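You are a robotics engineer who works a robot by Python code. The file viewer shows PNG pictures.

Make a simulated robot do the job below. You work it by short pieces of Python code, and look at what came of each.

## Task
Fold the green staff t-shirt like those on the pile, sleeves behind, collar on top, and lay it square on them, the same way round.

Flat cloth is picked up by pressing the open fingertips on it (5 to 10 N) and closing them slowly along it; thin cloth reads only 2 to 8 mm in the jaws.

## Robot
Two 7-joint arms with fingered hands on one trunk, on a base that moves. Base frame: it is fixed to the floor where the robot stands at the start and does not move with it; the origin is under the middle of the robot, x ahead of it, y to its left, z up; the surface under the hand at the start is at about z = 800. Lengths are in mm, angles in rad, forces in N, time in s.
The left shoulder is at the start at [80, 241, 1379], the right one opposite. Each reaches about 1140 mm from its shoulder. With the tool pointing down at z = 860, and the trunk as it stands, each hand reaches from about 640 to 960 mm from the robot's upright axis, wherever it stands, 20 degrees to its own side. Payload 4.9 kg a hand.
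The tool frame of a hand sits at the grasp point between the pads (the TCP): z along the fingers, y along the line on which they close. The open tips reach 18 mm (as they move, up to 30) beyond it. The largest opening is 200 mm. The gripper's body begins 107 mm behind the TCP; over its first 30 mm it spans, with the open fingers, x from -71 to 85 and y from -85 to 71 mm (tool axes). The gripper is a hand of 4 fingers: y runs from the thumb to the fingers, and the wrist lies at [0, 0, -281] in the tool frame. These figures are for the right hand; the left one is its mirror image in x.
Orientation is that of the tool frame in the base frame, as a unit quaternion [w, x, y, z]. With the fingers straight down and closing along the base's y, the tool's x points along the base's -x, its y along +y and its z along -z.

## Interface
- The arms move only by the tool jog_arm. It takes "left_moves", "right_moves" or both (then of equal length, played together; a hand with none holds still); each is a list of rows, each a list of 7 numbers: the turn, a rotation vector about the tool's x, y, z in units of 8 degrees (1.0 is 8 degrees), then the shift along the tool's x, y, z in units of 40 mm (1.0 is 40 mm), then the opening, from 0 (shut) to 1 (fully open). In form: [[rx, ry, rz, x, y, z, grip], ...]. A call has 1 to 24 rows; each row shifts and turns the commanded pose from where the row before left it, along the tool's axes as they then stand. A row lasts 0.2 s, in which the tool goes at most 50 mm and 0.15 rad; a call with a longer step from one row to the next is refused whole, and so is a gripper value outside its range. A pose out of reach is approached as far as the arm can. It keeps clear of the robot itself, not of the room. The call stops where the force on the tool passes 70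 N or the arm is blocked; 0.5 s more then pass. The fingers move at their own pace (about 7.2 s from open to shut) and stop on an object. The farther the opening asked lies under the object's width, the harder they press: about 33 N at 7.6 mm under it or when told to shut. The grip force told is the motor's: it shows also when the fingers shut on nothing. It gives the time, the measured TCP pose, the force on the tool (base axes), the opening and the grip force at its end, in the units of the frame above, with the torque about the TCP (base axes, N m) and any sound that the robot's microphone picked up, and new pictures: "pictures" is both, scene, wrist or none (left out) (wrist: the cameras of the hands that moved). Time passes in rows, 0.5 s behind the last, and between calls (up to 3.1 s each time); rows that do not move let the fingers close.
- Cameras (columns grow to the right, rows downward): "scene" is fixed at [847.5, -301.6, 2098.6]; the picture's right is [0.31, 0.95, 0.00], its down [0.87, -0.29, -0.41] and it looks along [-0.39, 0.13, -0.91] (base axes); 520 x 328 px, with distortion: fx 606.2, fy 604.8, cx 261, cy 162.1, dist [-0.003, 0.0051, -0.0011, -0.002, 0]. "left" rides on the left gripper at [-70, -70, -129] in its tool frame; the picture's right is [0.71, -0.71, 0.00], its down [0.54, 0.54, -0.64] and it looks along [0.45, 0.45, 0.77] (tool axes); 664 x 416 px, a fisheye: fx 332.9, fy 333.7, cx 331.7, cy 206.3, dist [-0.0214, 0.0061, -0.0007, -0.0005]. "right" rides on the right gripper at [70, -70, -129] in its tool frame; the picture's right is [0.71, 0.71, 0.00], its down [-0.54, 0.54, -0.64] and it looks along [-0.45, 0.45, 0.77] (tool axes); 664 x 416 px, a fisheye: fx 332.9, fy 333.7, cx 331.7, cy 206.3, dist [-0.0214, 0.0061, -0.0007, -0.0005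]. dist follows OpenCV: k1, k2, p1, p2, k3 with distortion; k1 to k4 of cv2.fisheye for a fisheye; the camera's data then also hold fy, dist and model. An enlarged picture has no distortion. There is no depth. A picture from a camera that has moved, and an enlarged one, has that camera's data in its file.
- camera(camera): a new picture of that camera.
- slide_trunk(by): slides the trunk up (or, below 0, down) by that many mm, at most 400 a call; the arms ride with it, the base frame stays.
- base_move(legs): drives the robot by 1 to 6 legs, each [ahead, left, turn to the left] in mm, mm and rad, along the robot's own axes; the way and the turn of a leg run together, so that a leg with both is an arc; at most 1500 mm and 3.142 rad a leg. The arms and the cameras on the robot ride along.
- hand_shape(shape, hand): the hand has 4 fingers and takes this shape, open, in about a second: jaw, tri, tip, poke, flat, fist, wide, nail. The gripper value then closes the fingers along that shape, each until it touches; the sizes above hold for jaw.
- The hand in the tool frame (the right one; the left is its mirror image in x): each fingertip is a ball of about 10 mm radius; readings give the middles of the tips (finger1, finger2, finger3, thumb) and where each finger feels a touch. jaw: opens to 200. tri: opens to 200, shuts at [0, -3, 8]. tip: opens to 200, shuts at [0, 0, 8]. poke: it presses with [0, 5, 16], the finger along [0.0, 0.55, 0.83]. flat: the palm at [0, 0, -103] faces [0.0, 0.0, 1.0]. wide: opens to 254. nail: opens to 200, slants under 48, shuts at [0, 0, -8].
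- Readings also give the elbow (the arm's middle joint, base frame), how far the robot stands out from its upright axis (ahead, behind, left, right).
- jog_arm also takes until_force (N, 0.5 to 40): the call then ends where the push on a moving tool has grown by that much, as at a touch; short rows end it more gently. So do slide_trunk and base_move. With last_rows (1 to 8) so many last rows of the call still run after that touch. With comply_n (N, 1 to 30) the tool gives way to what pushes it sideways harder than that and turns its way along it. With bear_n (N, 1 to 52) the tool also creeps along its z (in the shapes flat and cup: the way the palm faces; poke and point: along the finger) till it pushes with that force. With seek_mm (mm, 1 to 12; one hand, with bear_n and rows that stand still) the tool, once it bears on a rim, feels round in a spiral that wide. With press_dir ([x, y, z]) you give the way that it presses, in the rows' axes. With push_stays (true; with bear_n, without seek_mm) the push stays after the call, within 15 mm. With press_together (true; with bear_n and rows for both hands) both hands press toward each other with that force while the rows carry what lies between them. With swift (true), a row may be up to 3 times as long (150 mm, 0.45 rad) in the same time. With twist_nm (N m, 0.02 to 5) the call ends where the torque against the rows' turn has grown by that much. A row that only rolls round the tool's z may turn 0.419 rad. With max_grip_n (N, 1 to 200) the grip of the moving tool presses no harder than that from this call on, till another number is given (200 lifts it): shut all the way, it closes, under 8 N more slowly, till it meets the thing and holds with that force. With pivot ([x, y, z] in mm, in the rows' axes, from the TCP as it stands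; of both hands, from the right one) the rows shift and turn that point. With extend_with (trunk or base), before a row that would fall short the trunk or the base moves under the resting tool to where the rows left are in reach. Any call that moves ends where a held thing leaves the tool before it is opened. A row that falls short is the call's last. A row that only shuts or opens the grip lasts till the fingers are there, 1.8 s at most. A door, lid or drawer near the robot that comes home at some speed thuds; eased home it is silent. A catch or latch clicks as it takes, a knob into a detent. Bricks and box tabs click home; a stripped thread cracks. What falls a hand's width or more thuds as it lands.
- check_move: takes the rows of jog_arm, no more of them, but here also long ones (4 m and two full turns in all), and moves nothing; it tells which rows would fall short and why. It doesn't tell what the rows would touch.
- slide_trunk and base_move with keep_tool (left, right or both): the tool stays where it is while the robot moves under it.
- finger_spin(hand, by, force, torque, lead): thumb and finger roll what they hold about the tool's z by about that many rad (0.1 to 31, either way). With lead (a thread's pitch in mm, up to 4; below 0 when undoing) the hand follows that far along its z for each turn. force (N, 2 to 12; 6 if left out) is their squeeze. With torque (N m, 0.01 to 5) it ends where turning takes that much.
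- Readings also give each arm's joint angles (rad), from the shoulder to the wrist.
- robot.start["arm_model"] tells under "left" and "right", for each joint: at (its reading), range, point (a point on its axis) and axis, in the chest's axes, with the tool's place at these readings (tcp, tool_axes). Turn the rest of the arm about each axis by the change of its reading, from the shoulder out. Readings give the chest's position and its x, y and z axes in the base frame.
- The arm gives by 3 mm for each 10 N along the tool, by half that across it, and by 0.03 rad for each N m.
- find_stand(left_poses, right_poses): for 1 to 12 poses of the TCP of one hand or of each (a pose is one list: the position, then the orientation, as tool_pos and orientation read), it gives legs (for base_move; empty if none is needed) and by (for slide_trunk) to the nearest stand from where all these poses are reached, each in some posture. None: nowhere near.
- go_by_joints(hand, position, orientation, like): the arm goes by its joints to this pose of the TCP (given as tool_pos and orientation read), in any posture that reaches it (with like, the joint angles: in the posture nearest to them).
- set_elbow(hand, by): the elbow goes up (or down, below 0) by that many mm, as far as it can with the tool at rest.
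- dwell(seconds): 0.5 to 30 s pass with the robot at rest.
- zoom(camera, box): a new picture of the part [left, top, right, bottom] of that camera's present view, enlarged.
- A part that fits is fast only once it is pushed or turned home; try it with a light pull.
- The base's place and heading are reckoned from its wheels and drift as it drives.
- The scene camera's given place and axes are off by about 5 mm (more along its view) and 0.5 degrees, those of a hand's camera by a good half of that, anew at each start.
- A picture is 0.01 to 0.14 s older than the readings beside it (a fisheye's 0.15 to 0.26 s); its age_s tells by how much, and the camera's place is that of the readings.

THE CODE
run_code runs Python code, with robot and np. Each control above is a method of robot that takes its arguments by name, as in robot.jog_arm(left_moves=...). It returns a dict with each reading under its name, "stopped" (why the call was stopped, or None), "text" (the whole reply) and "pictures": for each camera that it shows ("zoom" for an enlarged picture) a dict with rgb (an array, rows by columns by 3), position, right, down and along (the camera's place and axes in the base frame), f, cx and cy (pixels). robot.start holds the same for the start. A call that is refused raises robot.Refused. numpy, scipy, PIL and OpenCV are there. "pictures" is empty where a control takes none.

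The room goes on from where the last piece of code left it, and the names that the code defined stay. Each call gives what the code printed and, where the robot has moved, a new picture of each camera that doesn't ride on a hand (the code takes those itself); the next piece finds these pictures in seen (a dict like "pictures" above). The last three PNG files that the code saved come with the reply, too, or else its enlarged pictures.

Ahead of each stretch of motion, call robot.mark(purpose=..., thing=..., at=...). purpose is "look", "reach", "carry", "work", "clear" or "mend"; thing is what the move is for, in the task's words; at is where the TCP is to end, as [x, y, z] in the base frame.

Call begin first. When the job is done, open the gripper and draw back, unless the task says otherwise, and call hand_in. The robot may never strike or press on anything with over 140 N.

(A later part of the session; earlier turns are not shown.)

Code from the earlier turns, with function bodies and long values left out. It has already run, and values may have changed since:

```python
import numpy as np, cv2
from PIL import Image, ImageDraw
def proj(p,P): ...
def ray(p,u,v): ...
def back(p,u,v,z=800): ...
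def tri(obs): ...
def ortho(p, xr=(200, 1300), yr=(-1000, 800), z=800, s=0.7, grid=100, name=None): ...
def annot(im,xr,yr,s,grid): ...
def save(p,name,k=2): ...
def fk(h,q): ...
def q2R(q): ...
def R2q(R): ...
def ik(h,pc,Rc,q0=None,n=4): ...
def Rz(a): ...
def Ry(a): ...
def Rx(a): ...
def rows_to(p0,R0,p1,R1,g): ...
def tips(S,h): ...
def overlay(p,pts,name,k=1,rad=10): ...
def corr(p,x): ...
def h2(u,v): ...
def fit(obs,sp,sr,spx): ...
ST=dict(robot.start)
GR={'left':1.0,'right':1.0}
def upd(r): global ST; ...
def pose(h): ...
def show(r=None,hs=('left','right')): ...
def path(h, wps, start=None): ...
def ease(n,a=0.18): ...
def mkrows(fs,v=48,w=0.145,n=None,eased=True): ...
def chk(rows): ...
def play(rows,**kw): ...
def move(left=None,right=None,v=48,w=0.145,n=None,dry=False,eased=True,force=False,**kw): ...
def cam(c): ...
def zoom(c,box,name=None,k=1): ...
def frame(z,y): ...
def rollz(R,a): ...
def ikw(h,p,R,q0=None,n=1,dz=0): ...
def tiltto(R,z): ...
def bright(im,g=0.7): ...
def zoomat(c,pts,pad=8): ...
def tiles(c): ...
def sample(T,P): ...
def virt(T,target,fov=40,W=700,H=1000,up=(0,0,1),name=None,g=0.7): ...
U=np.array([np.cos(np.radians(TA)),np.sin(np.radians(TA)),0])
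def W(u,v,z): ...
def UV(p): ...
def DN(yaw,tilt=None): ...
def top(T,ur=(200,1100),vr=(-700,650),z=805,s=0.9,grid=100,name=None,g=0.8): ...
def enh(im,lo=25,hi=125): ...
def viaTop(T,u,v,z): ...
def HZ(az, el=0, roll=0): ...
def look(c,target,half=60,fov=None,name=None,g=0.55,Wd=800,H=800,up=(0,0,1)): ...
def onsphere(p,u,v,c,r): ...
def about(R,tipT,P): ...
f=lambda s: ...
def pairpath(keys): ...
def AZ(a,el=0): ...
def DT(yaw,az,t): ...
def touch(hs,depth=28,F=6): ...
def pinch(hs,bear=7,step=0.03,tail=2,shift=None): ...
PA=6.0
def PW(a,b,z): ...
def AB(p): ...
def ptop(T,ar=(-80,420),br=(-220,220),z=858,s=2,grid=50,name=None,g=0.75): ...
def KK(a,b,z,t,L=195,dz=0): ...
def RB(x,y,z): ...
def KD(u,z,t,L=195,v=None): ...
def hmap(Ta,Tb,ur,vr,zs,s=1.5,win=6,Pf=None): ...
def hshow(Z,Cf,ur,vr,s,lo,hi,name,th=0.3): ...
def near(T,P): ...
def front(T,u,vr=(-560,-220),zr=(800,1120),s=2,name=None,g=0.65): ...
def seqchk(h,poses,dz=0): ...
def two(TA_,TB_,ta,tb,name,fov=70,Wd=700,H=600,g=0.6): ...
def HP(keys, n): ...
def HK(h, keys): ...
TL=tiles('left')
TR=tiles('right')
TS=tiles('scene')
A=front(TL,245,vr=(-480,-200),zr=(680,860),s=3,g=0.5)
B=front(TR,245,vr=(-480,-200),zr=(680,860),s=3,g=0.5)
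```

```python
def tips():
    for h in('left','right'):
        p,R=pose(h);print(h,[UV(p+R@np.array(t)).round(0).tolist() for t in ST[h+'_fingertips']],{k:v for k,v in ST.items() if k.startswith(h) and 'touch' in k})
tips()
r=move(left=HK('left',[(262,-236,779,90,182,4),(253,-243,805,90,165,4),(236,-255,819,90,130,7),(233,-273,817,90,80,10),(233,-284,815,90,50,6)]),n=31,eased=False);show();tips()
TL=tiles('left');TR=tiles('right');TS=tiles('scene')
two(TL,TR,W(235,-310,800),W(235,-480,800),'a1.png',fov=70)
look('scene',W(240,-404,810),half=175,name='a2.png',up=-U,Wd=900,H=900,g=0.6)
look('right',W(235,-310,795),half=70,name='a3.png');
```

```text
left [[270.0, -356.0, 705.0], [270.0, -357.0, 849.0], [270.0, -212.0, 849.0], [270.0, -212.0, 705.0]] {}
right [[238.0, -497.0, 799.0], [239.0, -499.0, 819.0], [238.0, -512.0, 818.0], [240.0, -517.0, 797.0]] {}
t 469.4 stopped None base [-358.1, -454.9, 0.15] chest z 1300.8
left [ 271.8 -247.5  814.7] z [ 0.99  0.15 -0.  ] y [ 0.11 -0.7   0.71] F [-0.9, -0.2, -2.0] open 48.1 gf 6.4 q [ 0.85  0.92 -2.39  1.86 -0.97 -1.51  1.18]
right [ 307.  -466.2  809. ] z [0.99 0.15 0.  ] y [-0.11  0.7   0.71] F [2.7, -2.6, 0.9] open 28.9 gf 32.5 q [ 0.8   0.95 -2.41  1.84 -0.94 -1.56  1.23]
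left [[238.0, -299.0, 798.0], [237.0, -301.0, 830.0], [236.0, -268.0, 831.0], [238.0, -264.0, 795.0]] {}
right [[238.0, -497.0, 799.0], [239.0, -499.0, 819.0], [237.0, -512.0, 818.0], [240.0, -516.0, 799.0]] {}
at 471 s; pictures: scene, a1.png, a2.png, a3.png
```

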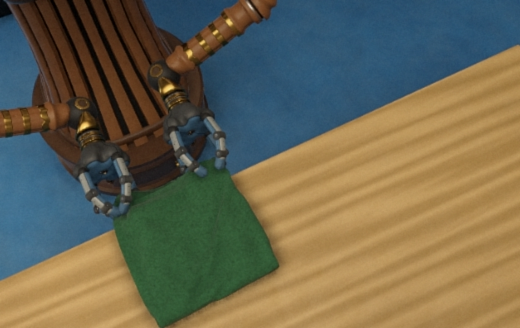

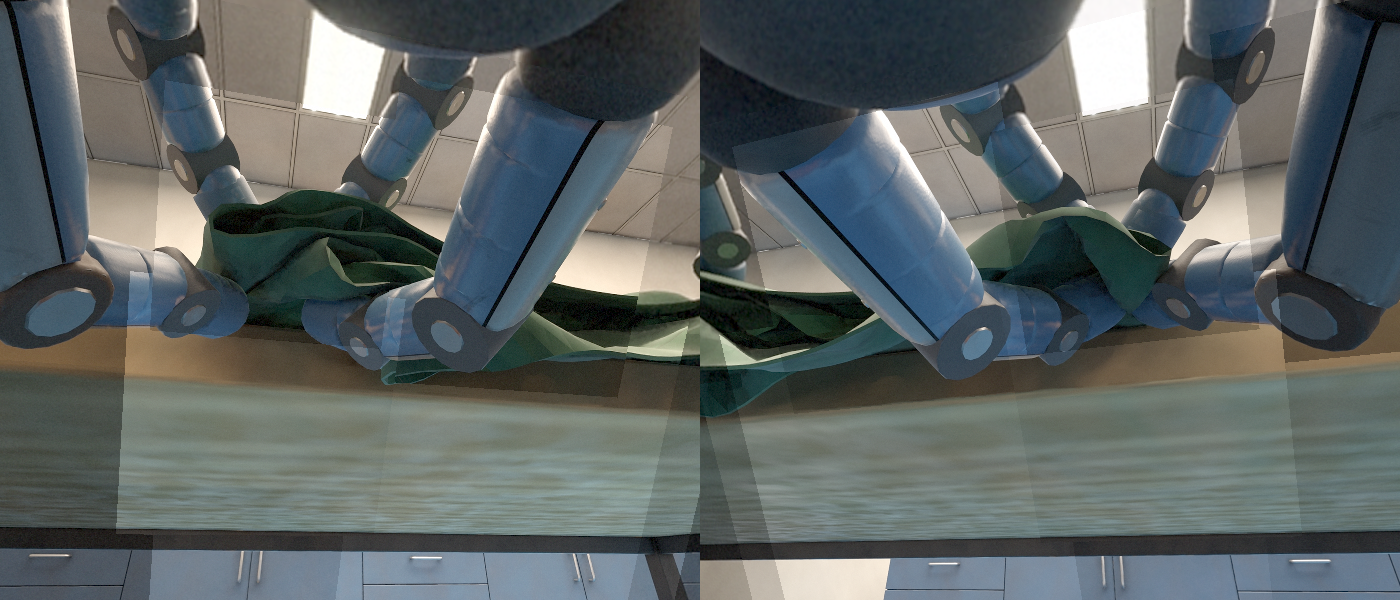

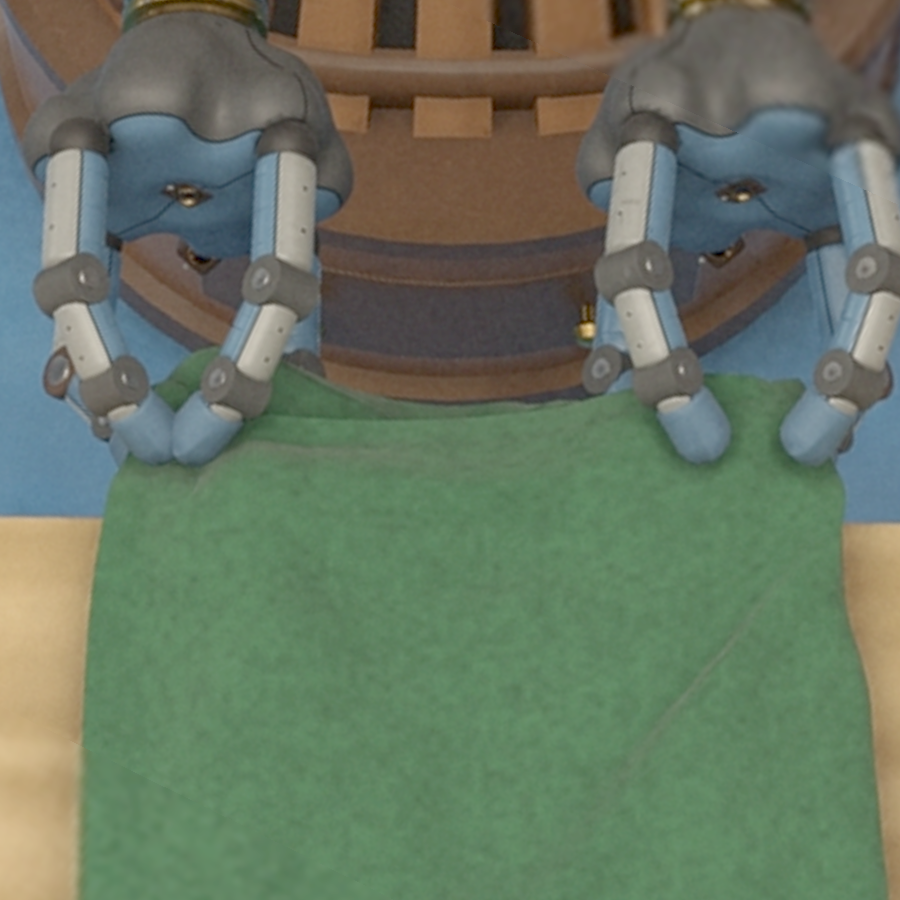

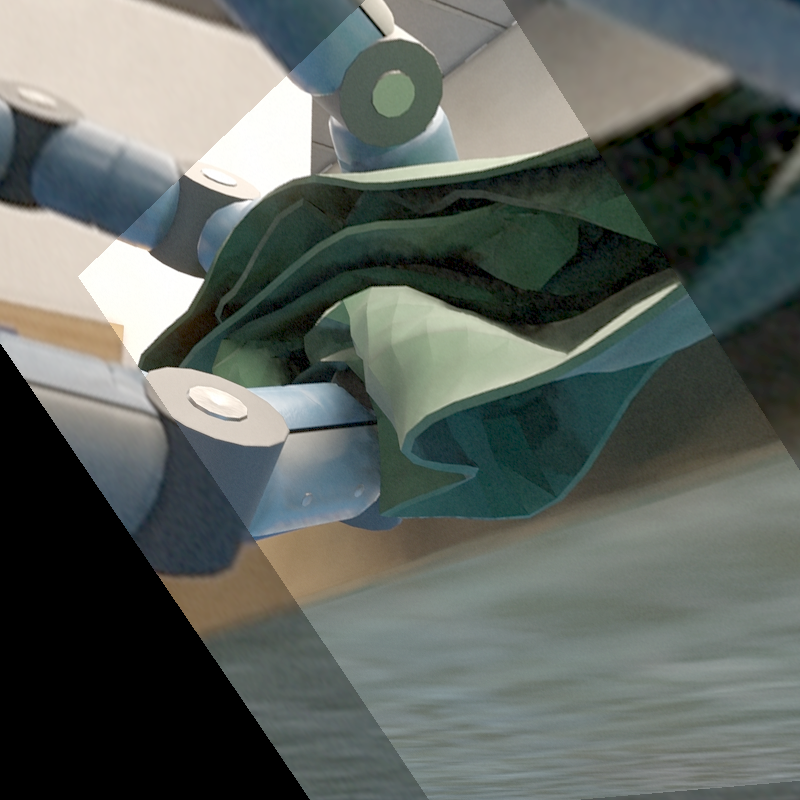

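```python
robot.mark(purpose='reach',thing='open end of the folded green t-shirt',at=[float(x) for x in W(237,-293,811)])
r=move(left=HK('left',[(237,-293,811,90,0,9),(237,-293,811,90,0,2)]),n=11,eased=False);show();tips()
robot.mark(purpose='carry',thing='folded green t-shirt',at=[float(x) for x in W(450,-400,1180)])
keys=[(245,840,88),(285,915,78)]
r=move(left=[(W(u,-293,z),DT(-135,0,t),0) for u,z,t in keys],right=[(W(u,-506,z),DT(-45,0,t),0) for u,z,t in keys],v=22,w=0.08);show()
TL=tiles('left');TR=tiles('right');TS=tiles('scene')
two(TL,TR,W(300,-370,870),W(300,-430,870),'a1.png',fov=85,Wd=700,H=700)
look('scene',W(350,-404,860),half=200,name='a2.png',up=-U,Wd=900,H=900,g=0.6)
Image.fromarray(np.vstack([bright(cam('left')['rgb'][::-1,::-1],0.6),bright(cam('right')['rgb'][::-1,::-1],0.6)])).save('a3.png')
```

```text
t 473.1 stopped None base [-358.1, -454.9, 0.15] chest z 1300.9
left [ 276.8 -255.1  811.2] z [ 0.99  0.14 -0.  ] y [ 0.1 -0.7  0.7] F [-0.8, 0.3, -3.4] open 31.4 gf 33.1 q [ 0.83  0.92 -2.38  1.84 -0.96 -1.51  1.18]
right [ 307.  -466.3  809. ] z [0.99 0.15 0.  ] y [-0.11  0.7   0.71] F [2.7, -2.5, 0.9] open 28.5 gf 33.3 q [ 0.8   0.95 -2.41  1.84 -0.94 -1.56  1.23]
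left [[239.0, -301.0, 798.0], [240.0, -301.0, 822.0], [238.0, -284.0, 822.0], [240.0, -281.0, 800.0]] {}
right [[238.0, -497.0, 799.0], [239.0, -499.0, 819.0], [237.0, -513.0, 818.0], [239.0, -517.0, 797.0]] {}
t 475.2 stopped None base [-358.1, -454.9, 0.15] chest z 1300.0
left [ 324.  -250.   915.5] z [ 0.97  0.14 -0.2 ] y [ 0.24 -0.68  0.69] F [-0.6, -0.2, -4.3] open 30.0 gf 33.8 q [ 0.84  1.06 -2.14  2.11 -0.55 -1.45  0.92]
right [ 355.4 -459.8  914.9] z [ 0.97  0.14 -0.21] y [0.05 0.72 0.69] F [0.8, -4.2, 0.6] open 28.1 gf 33.5 q [ 0.83  1.12 -2.16  2.12 -0.51 -1.48  0.98]
at 482 s; pictures: scene, a1.png, a2.png, a3.png
```

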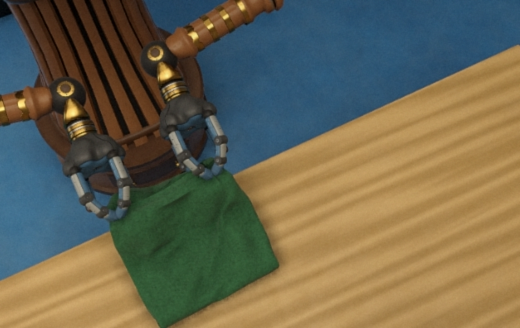

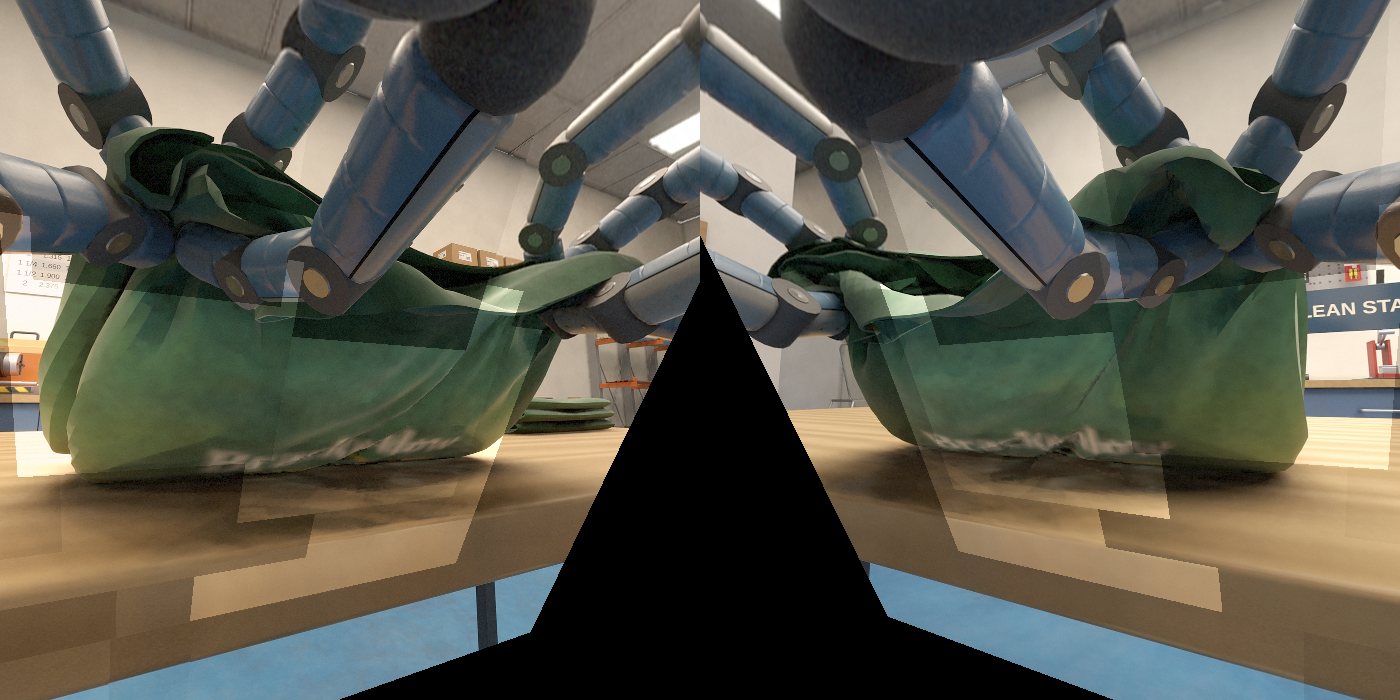

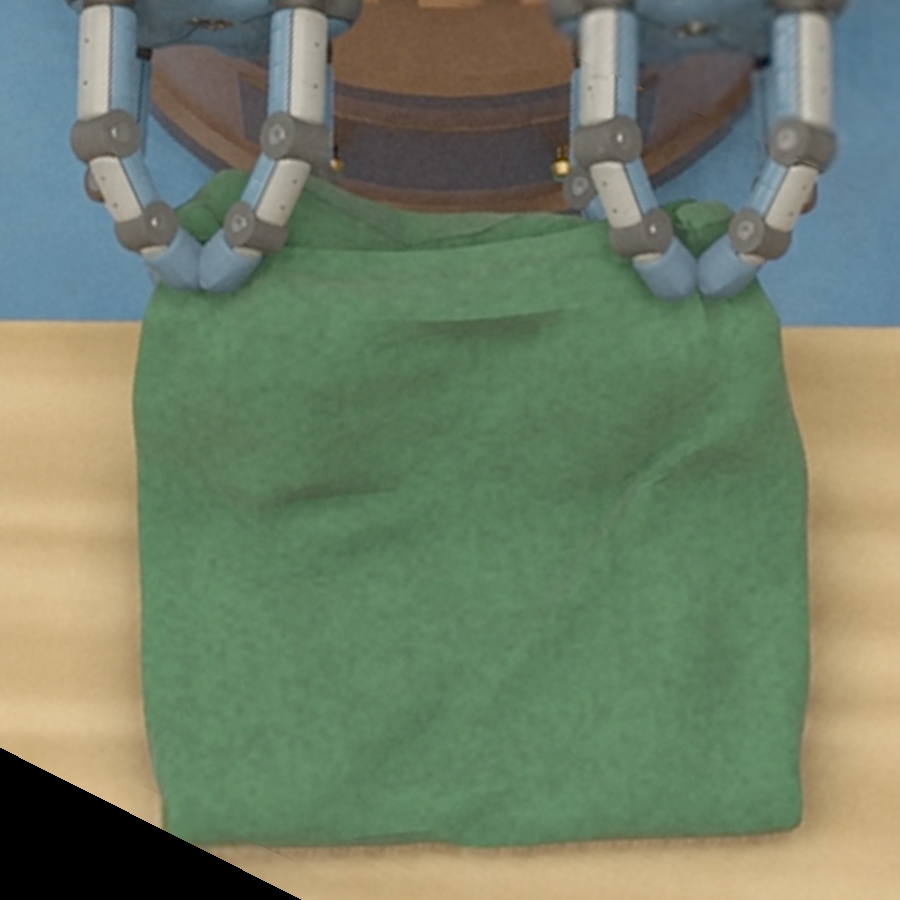

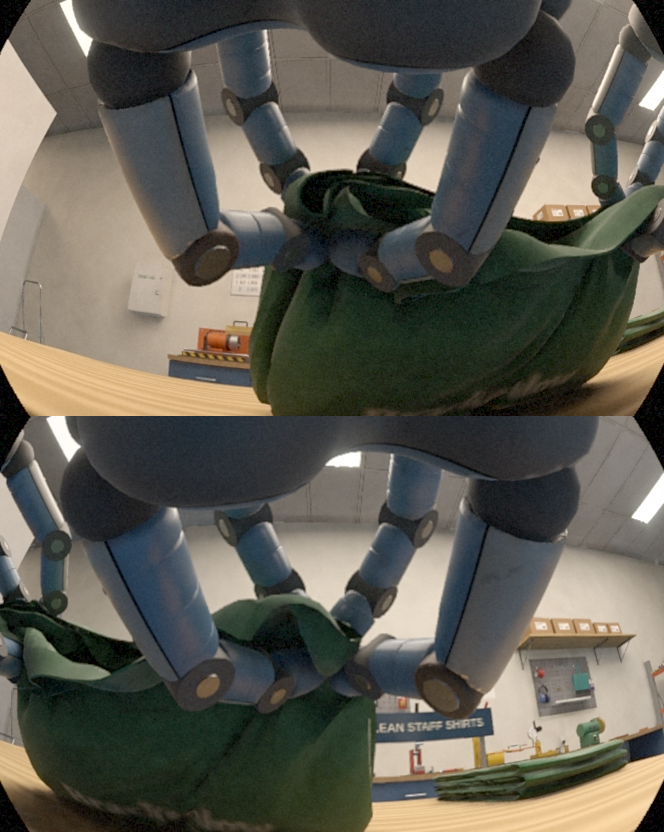

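```python
print({k:v for k,v in ST.items() if 'stand' in k or 'out' in k})
print(UV(np.r_[ST['robot x, y, heading'][:2],0]))
def relchk(poses,dz,h='left'):
    sg=1 if h=='left' else -1;q=ST[h+'_joint angles'];out=[]
    for x,z,t in poses:
        e,q,m=ikw(h,RB(x,sg*106,z),DT(-135 if h=='left' else -45,0,t),q0=q,dz=dz);out.append((float(e),m))
    return out
for d0 in (520,560):
  for dz in (-40,0,80,160):
    ps=[(740,1050,55),(700,1190,35),(d0+20,1190,20),(d0+10,1140,15),(d0+100,1060,8),(d0+200,965,3),(d0+295,880,0),(d0+350,880,0)]
    print(d0,dz,relchk(ps,dz))
```

```text
{'stands out': [720.0, 300.0, 570.0, 580.0], "left joints allow a turn about the tool's z of": [4.712, -2.967], "right joints allow a turn about the tool's z of": [2.967, -4.712]}
[-420.  -398.4    0. ]
520 -40 [(0.0, 0.34), (0.0, 0.19), (0.0, 0.04), (0.0, 0.06), (0.0, 0.15), (0.0, 0.28), (0.0, 0.4), (0.0, 0.45)]
520 0 [(0.0, 0.36), (0.0, 0.23), (0.0, 0.06), (0.0, 0.08), (0.0, 0.18), (0.0, 0.31), (0.0, 0.45), (0.0, 0.49)]
520 80 [(0.0, 0.42), (0.0, 0.3), (0.0, 0.1), (0.0, 0.13), (0.0, 0.26), (0.0, 0.4), (0.0, 0.55), (0.0, 0.6)]
520 160 [(0.0, 0.51), (0.0, 0.41), (0.0, 0.17), (0.0, 0.21), (0.0, 0.38), (0.0, 0.52), (0.0, 0.68), (0.0, 0.39)]
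560 -40 [(0.0, 0.34), (0.0, 0.19), (0.0, 0.04), (0.0, 0.06), (0.0, 0.15), (0.0, 0.28), (0.0, 0.42), (0.0, 0.48)]
560 0 [(0.0, 0.36), (0.0, 0.23), (0.0, 0.07), (0.0, 0.08), (0.0, 0.19), (0.0, 0.32), (0.0, 0.46), (0.0, 0.44)]
560 80 [(0.0, 0.42), (0.0, 0.3), (0.0, 0.13), (0.0, 0.15), (0.0, 0.27), (0.0, 0.41), (0.0, 0.58), (0.058, 0.16)]
560 160 [(0.0, 0.51), (0.0, 0.41), (0.0, 0.24), (0.0, 0.27), (0.0, 0.4), (0.0, 0.54), (0.0, 0.58), (0.236, 0.16)]
at 482 s; pictures: none, as the robot has not moved
```

```python
keys=[(335,1010,60),(340,1115,32)]
r=move(left=[(W(u,-293,z),DT(-135,0,t),0) for u,z,t in keys],right=[(W(u,-506,z),DT(-45,0,t),0) for u,z,t in keys],v=28,w=0.09)
r=upd(robot.slide_trunk(by=80));show()
TL=tiles('left');TR=tiles('right');TS=tiles('scene')
two(TL,TR,W(345,-385,1060),W(345,-415,1060),'a1.png',fov=85,Wd=700,H=800)
look('scene',W(340,-404,1100),half=200,name='a2.png',up=-U,Wd=900,H=900,g=0.6)
Image.fromarray(np.vstack([bright(cam('left')['rgb'][::-1,::-1],0.6),bright(cam('right')['rgb'][::-1,::-1],0.6)])).save('a3.png')
```

```text
t 489.2 stopped None base [-358.1, -454.9, 0.15] chest z 1380.1
left [ 380.3 -240.4 1193.4] z [ 0.52  0.08 -0.85] y [ 0.7  -0.61  0.37] F [-0.5, -0.5, -1.7] open 29.2 gf 32.9 q [ 0.64  1.44 -1.35  1.96  1.   -1.64  0.42]
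right [ 409.3 -451.7 1194. ] z [ 0.53  0.08 -0.85] y [0.49 0.79 0.37] F [-0.9, -2.5, 1.1] open 27.4 gf 32.9 q [ 0.68  1.52 -1.4   1.98  1.04 -1.58  0.46]
at 496 s; pictures: scene, a1.png, a2.png, a3.png
```

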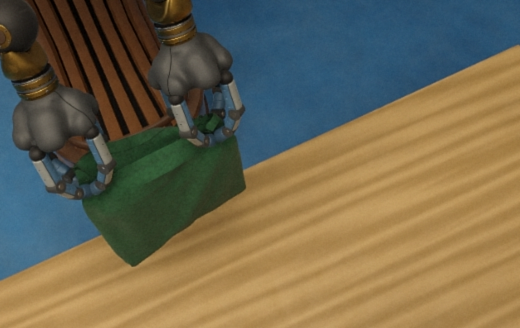

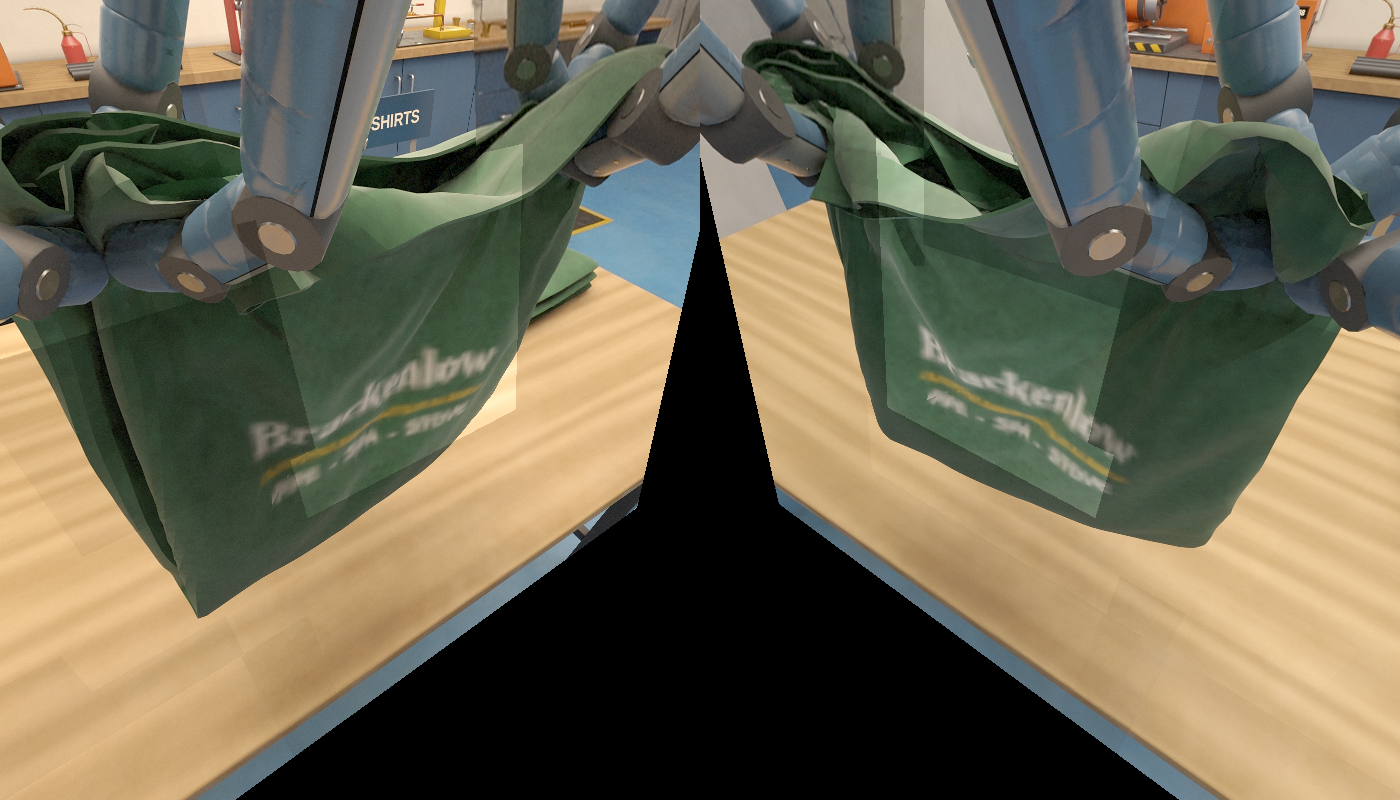

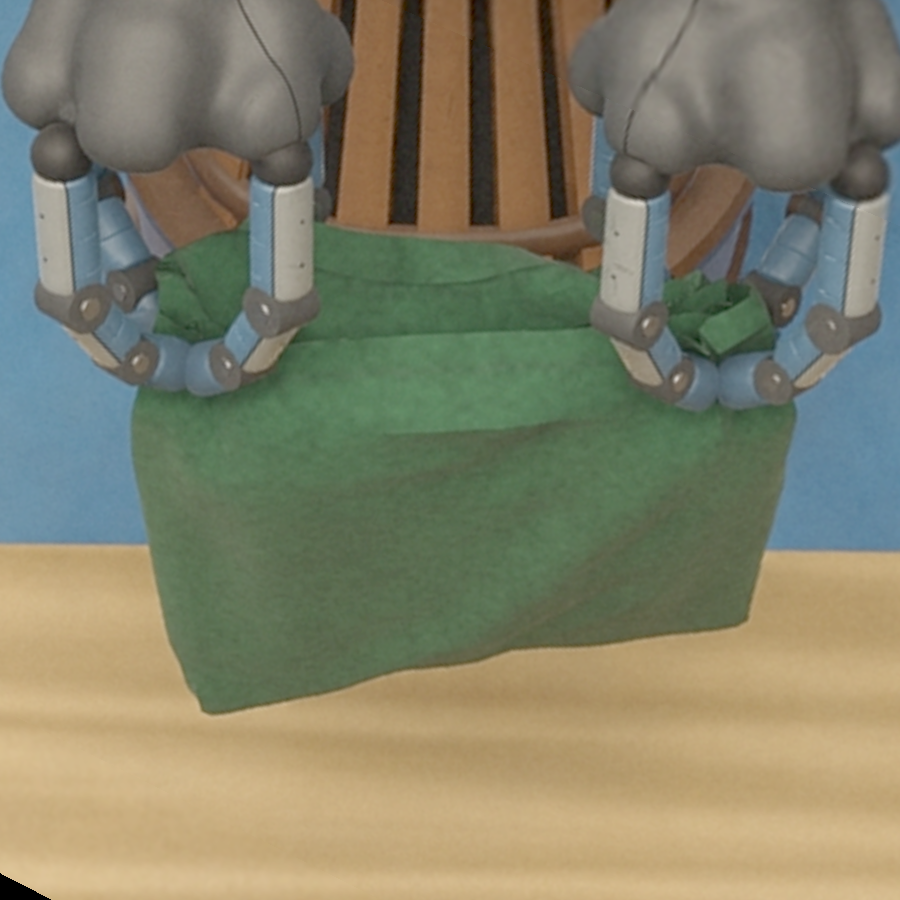

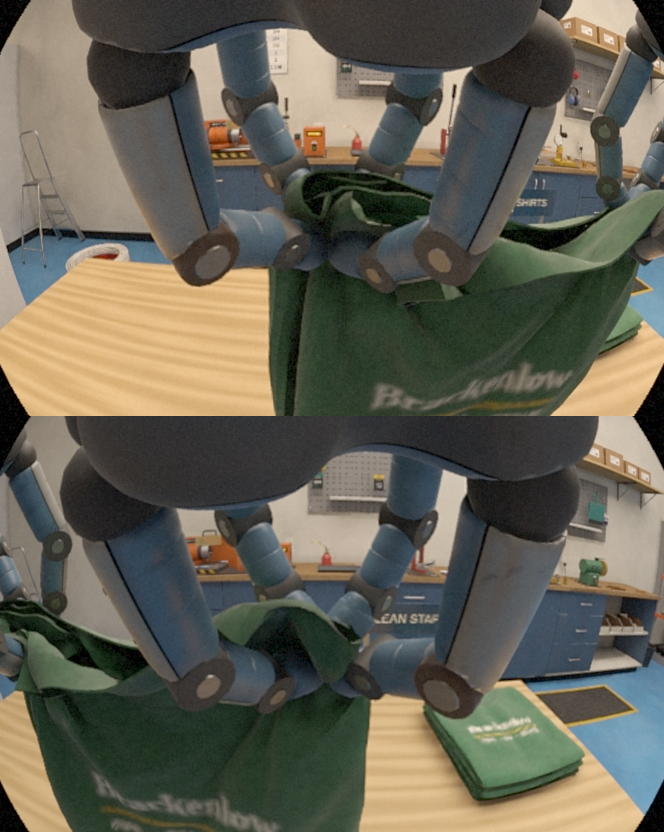

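```python
qL=virt(TL,W(345,-385,1060),fov=85,W=700,H=800,g=0.6);qR=virt(TR,W(345,-415,1060),fov=85,W=700,H=800,g=0.6)
qS=look('scene',W(340,-404,1100),half=200,up=-U,Wd=900,H=900,g=0.6)
X,res=tri([(qL,202,617),(qR,886-700,437)]);print('bottom left',UV(X),np.round(res,1))
X,res=tri([(qL,202,617),(qR,886-700,437),(qS,749,620)]);print('bottom left',UV(X),np.round(res,1))
X,res=tri([(qR,1200-700,547),(qS,208,712)]);print('bottom right',UV(X),np.round(res,1))
top(TR,ur=(200,1050),vr=(-1250,-600),z=852,s=1.2,grid=50,name='a1.png')
top(TR,ur=(-300,700),vr=(-1500,-300),z=0,s=0.7,grid=100,name='a2.png')
top(TL,ur=(-300,700),vr=(-1500,-300),z=0,s=0.7,grid=100,name='a3.png');
```

```text
bottom left [ 319.8 -256.2  943.7] [0.5 0.5]
bottom left [ 337.9 -243.7  909.6] [ 9.2 13.5 10.2]
bottom right [ 395.7 -528.6  897.1] [5.2 5.2]
at 499 s; pictures: a1.png, a2.png, a3.png
```

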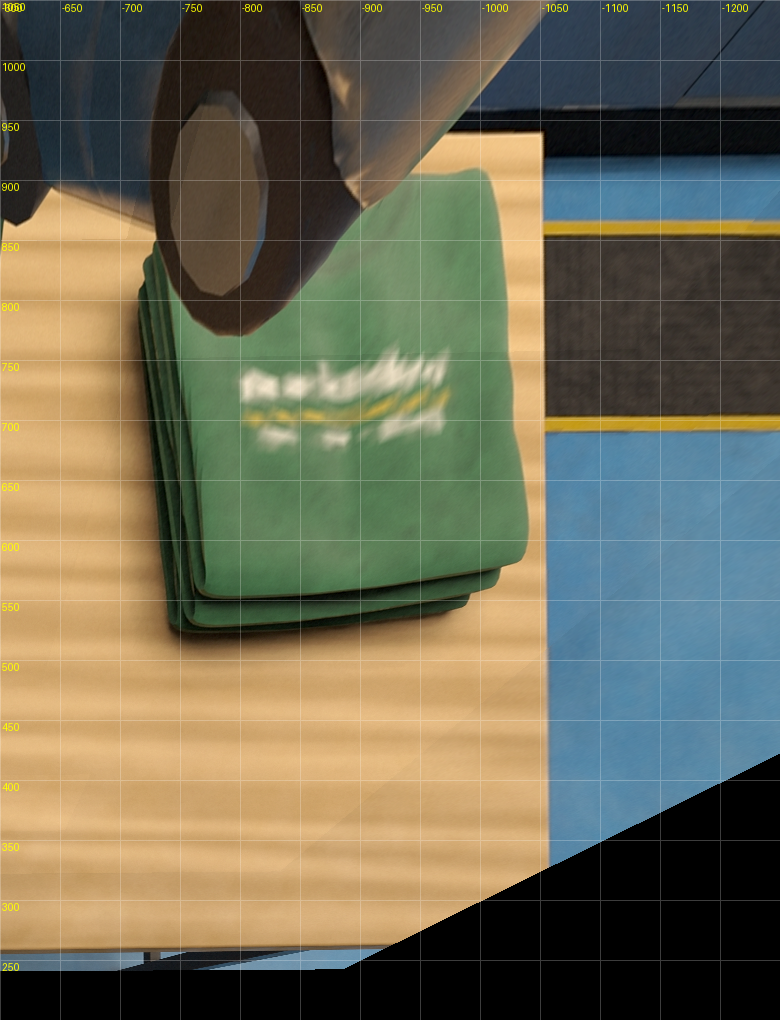

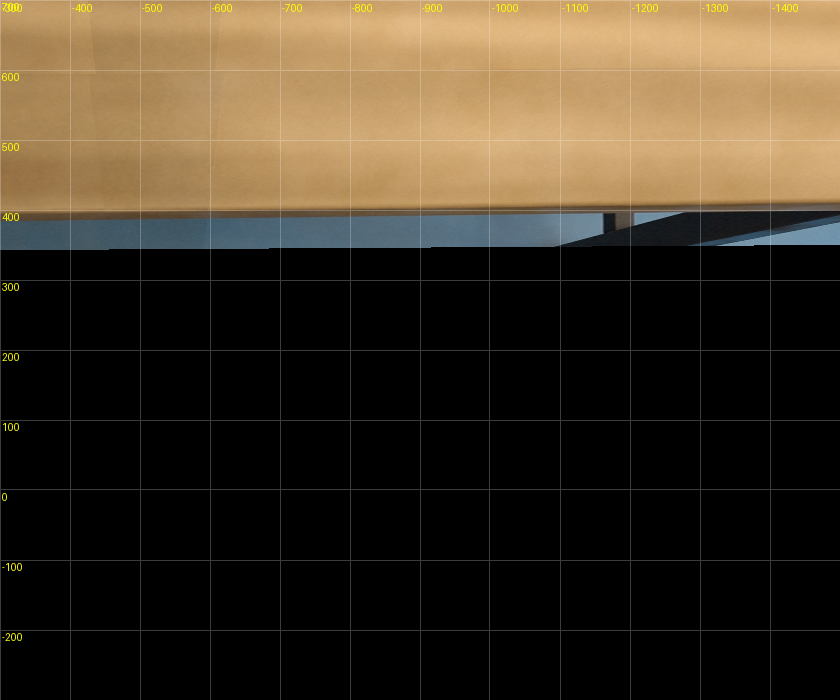

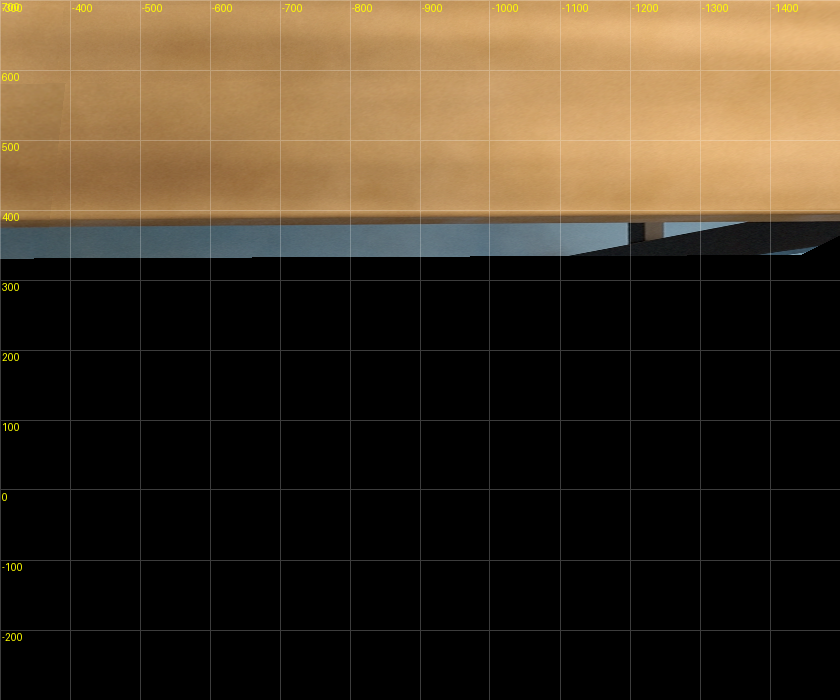

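```python
robot.mark(purpose='carry',thing='folded green t-shirt to the pile',at=[float(x) for x in PW(10,0,1150)])
r=upd(robot.base_move(legs=[[422,-454,0.047]]));show()
print(UV(np.r_[ST['robot x, y, heading'][:2],0]),AB(pose('left')[0]),AB(pose('right')[0]))
TL=tiles('left');TR=tiles('right')
Image.fromarray(np.hstack([ptop(TL,ar=(-80,420),br=(-220,220),z=850,s=1.7),ptop(TR,ar=(-80,420),br=(-220,220),z=850,s=1.7)])).save('a1.png')
m=(pose('left')[0]+pose('right')[0])/2
two(TL,TR,m+[0,0,-170],m+[0,0,-170],'a2.png',fov=85,Wd=700,H=800)
```

```text
t 503.1 stopped None base [125.9, -824.9, 0.217] chest z 1380.1
left [ 851.5 -563.2 1193.8] z [ 0.51  0.11 -0.85] y [ 0.74 -0.56  0.37] F [-0.5, -0.1, -2.2] open 29.2 gf 33.5 q [ 0.64  1.44 -1.35  1.96  1.   -1.64  0.42]
right [ 894.  -772.8 1194.1] z [ 0.52  0.11 -0.85] y [0.44 0.82 0.37] F [-0.3, -1.7, 1.1] open 27.4 gf 32.6 q [ 0.68  1.52 -1.4   1.98  1.04 -1.58  0.46]
[   5.5 -834.4    0. ] [ 224.5  191.4 1193.8] [ 213.9  -22.2 1194.1]
at 506 s; pictures: scene, _l.png, _r.png, a2.png
```

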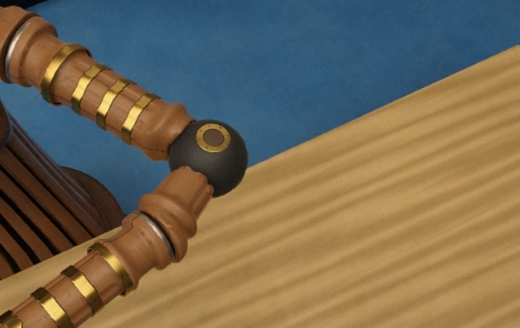

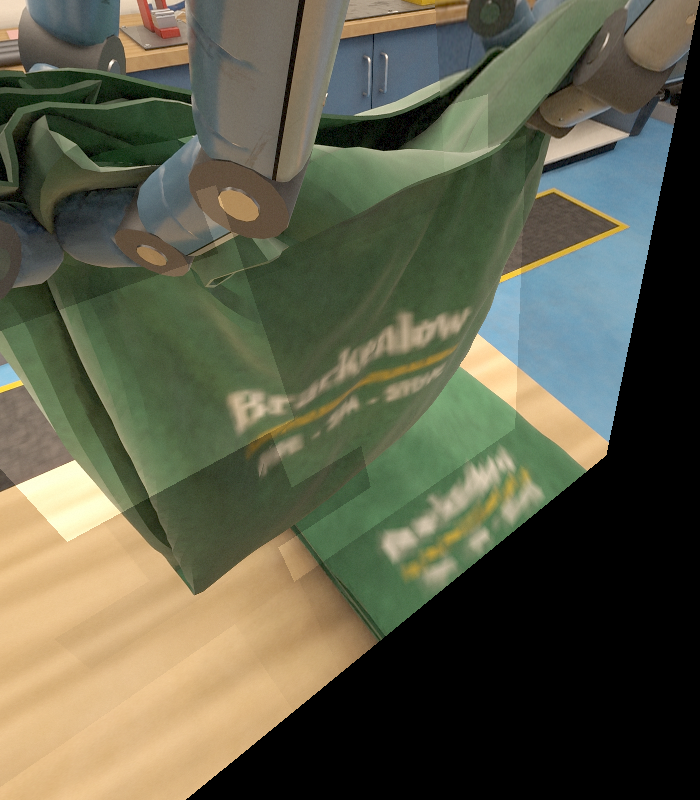

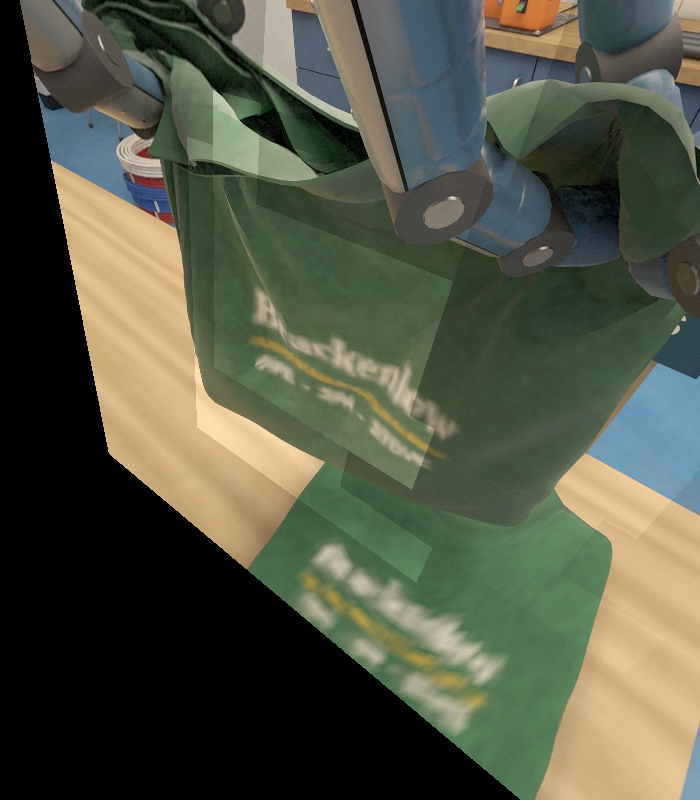

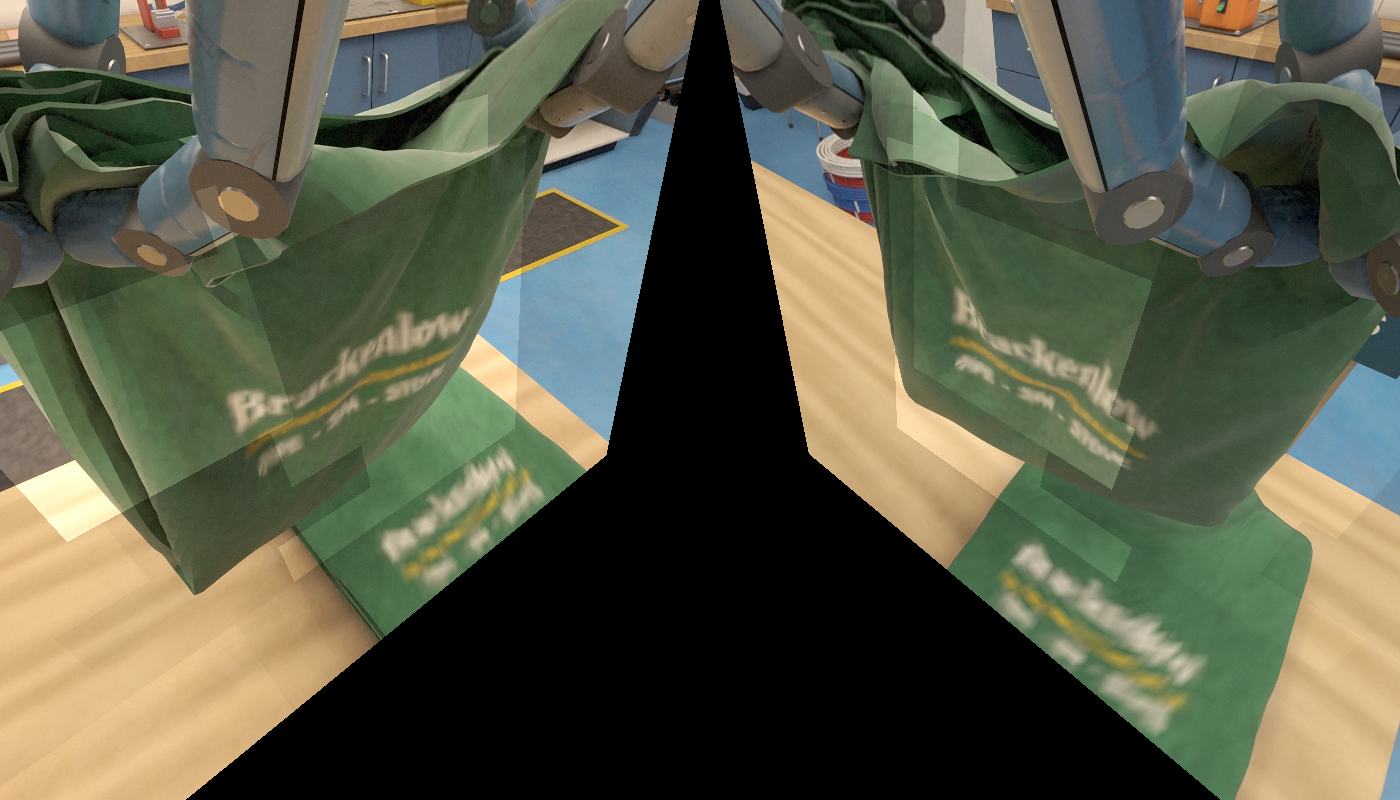

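```python
def two(TA_,TB_,ta,tb,name,fov=70,Wd=700,H=600,g=0.6):
    a=virt(TA_,ta,fov=fov,W=Wd,H=H,up=(0,0,1),g=g);b=virt(TB_,tb,fov=fov,W=Wd,H=H,up=(0,0,1),g=g)
    Image.fromarray(np.hstack([a['rgb'],b['rgb']])).save(name);return a,b
Image.fromarray(np.hstack([ptop(TL,ar=(-40,420),br=(-220,220),z=850,s=1.7),ptop(TR,ar=(-40,420),br=(-220,220),z=850,s=1.7)])).save('a1.png')
print(AB(cam('left')['position']),AB(cam('right')['position']))
```

```text
[  71.3  197.9 1252.8] [  64.7  -20.6 1254.6]
at 507 s; pictures: a1.png
```

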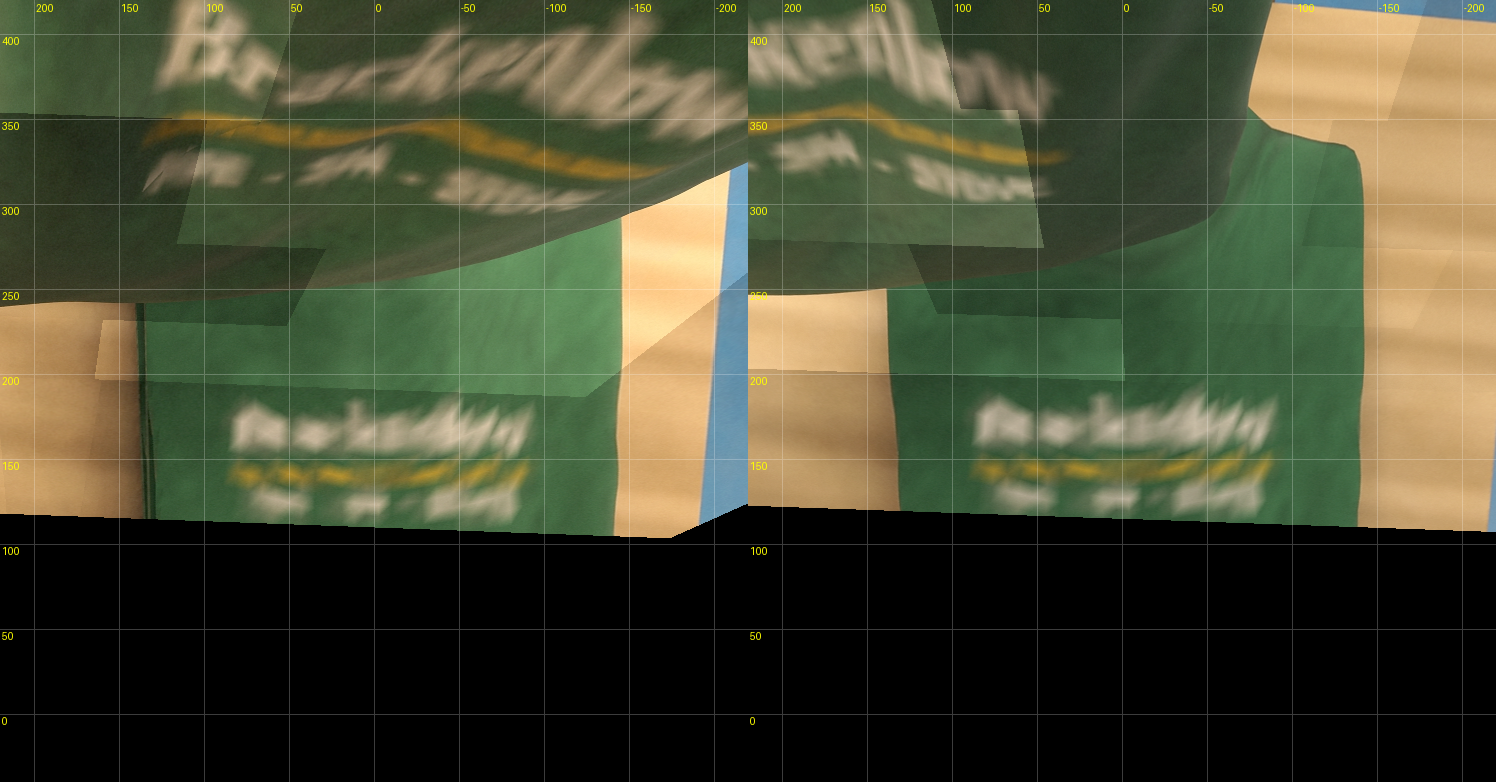

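```python
def K2(a,z,t,b=-10,L=214,yaw=0): return (PW(a,b,z),AZ(PA-90+yaw),L,DT(-135+PA+yaw,PA+yaw,t),DT(-45+PA+yaw,PA+yaw,t))
r=move(**pairpath([K2(60,1190,26,b=20),K2(-50,1178,22,b=-10,yaw=-3)]),v=30,w=0.08);show()
r=upd(robot.dwell(seconds=1.0))
TL=tiles('left');TR=tiles('right')
Image.fromarray(np.hstack([ptop(TL,ar=(-160,300),br=(-240,240),z=850,s=1.6),ptop(TR,ar=(-160,300),br=(-240,240),z=850,s=1.6)])).save('a1.png')
m=(pose('left')[0]+pose('right')[0])/2
qa,qb=two(TL,TR,m+[0,0,-170],m+[0,0,-170],'a2.png',fov=85,Wd=700,H=800)
print(AB(cam('left')['position']),AB(cam('right')['position']))
```

```text
rows 12 right hand would fall short: row 12 (row 12: joint 4 at its end (1 is at the shoulder); short by 14.0 mm and 0.0 rad; the last pose is in reach with the trunk moved by -50.0 mm; with extend_with the robot looks for a place from which the rows are in reach)
Traceback (most recent call last):
  File "code128", line 3, in <module>
    r=move(**pairpath([K2(60,1190,26,b=20),K2(-50,1178,22,b=-10,yaw=-3)]),v=30,w=0.08);show()
  File "code10", line 68, in move
    if not dry: raise Exception('not in reach')
                ^^^^^^^^^^^^^^^^^^^^^^^^^^^^^^^
Exception: not in reach
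at 507 s; pictures: scene
```

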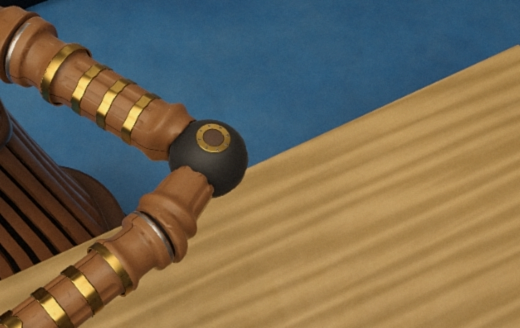

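```python
lay=[(30,1122,10),(75,1097,8),(140,1042,6),(228,952,3),(275,890,0)]
for t in (18,14,10,6):
    print(t,move(**pairpath([K2(60,1188,22,b=20),K2(-50,1170,t,b=-10,yaw=-3),K2(-52,1130,t,b=-10,yaw=-3)]+[K2(*k) for k in lay]),v=48,w=0.14,dry=True))
```

```text
rows 24 ok
18 True
rows 24 ok
14 True
rows 24 ok
10 True
rows 24 ok
6 True
at 507 s; pictures: scene
```

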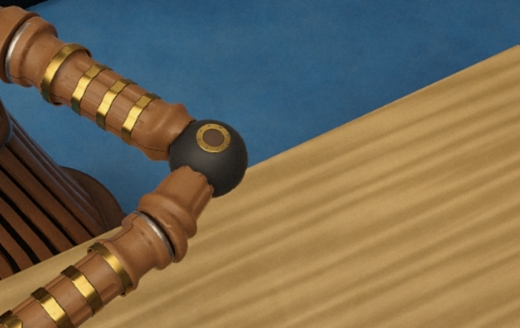

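```python
r=move(**pairpath([K2(70,1188,22,b=22),K2(-48,1170,10,b=-10,yaw=-3)]),v=28,w=0.08);show()
TL=tiles('left');TR=tiles('right')
Image.fromarray(np.hstack([ptop(TL,ar=(-160,300),br=(-240,240),z=850,s=1.6),ptop(TR,ar=(-160,300),br=(-240,240),z=850,s=1.6)])).save('a1.png')
m=(pose('left')[0]+pose('right')[0])/2
qa,qb=two(TL,TR,m+[0,0,-170],m+[0,0,-170],'a2.png',fov=85,Wd=700,H=800)
print(AB(cam('left')['position']),AB(cam('right')['position']))
```

```text
t 510.5 stopped None base [125.9, -825.0, 0.217] chest z 1377.7
left [ 614.8 -720.4 1169.6] z [ 0.17  0.03 -0.98] y [ 0.82 -0.56  0.12] F [0.1, 0.1, -1.5] open 29.2 gf 33.2 q [ 0.48  1.63 -1.42  2.26  1.54 -1.68  0.98]
right [ 656.7 -929.5 1170.5] z [ 0.17  0.03 -0.99] y [0.55 0.83 0.12] F [-2.6, -2.3, -1.2] open 27.0 gf 33.5 q [ 1.05  1.56 -1.35  2.45  1.56 -1.69  0.62]
[-164.3  103.5 1280.2] [-169.4 -114.1 1281.9]
at 512 s; pictures: scene, a1.png, a2.png
```

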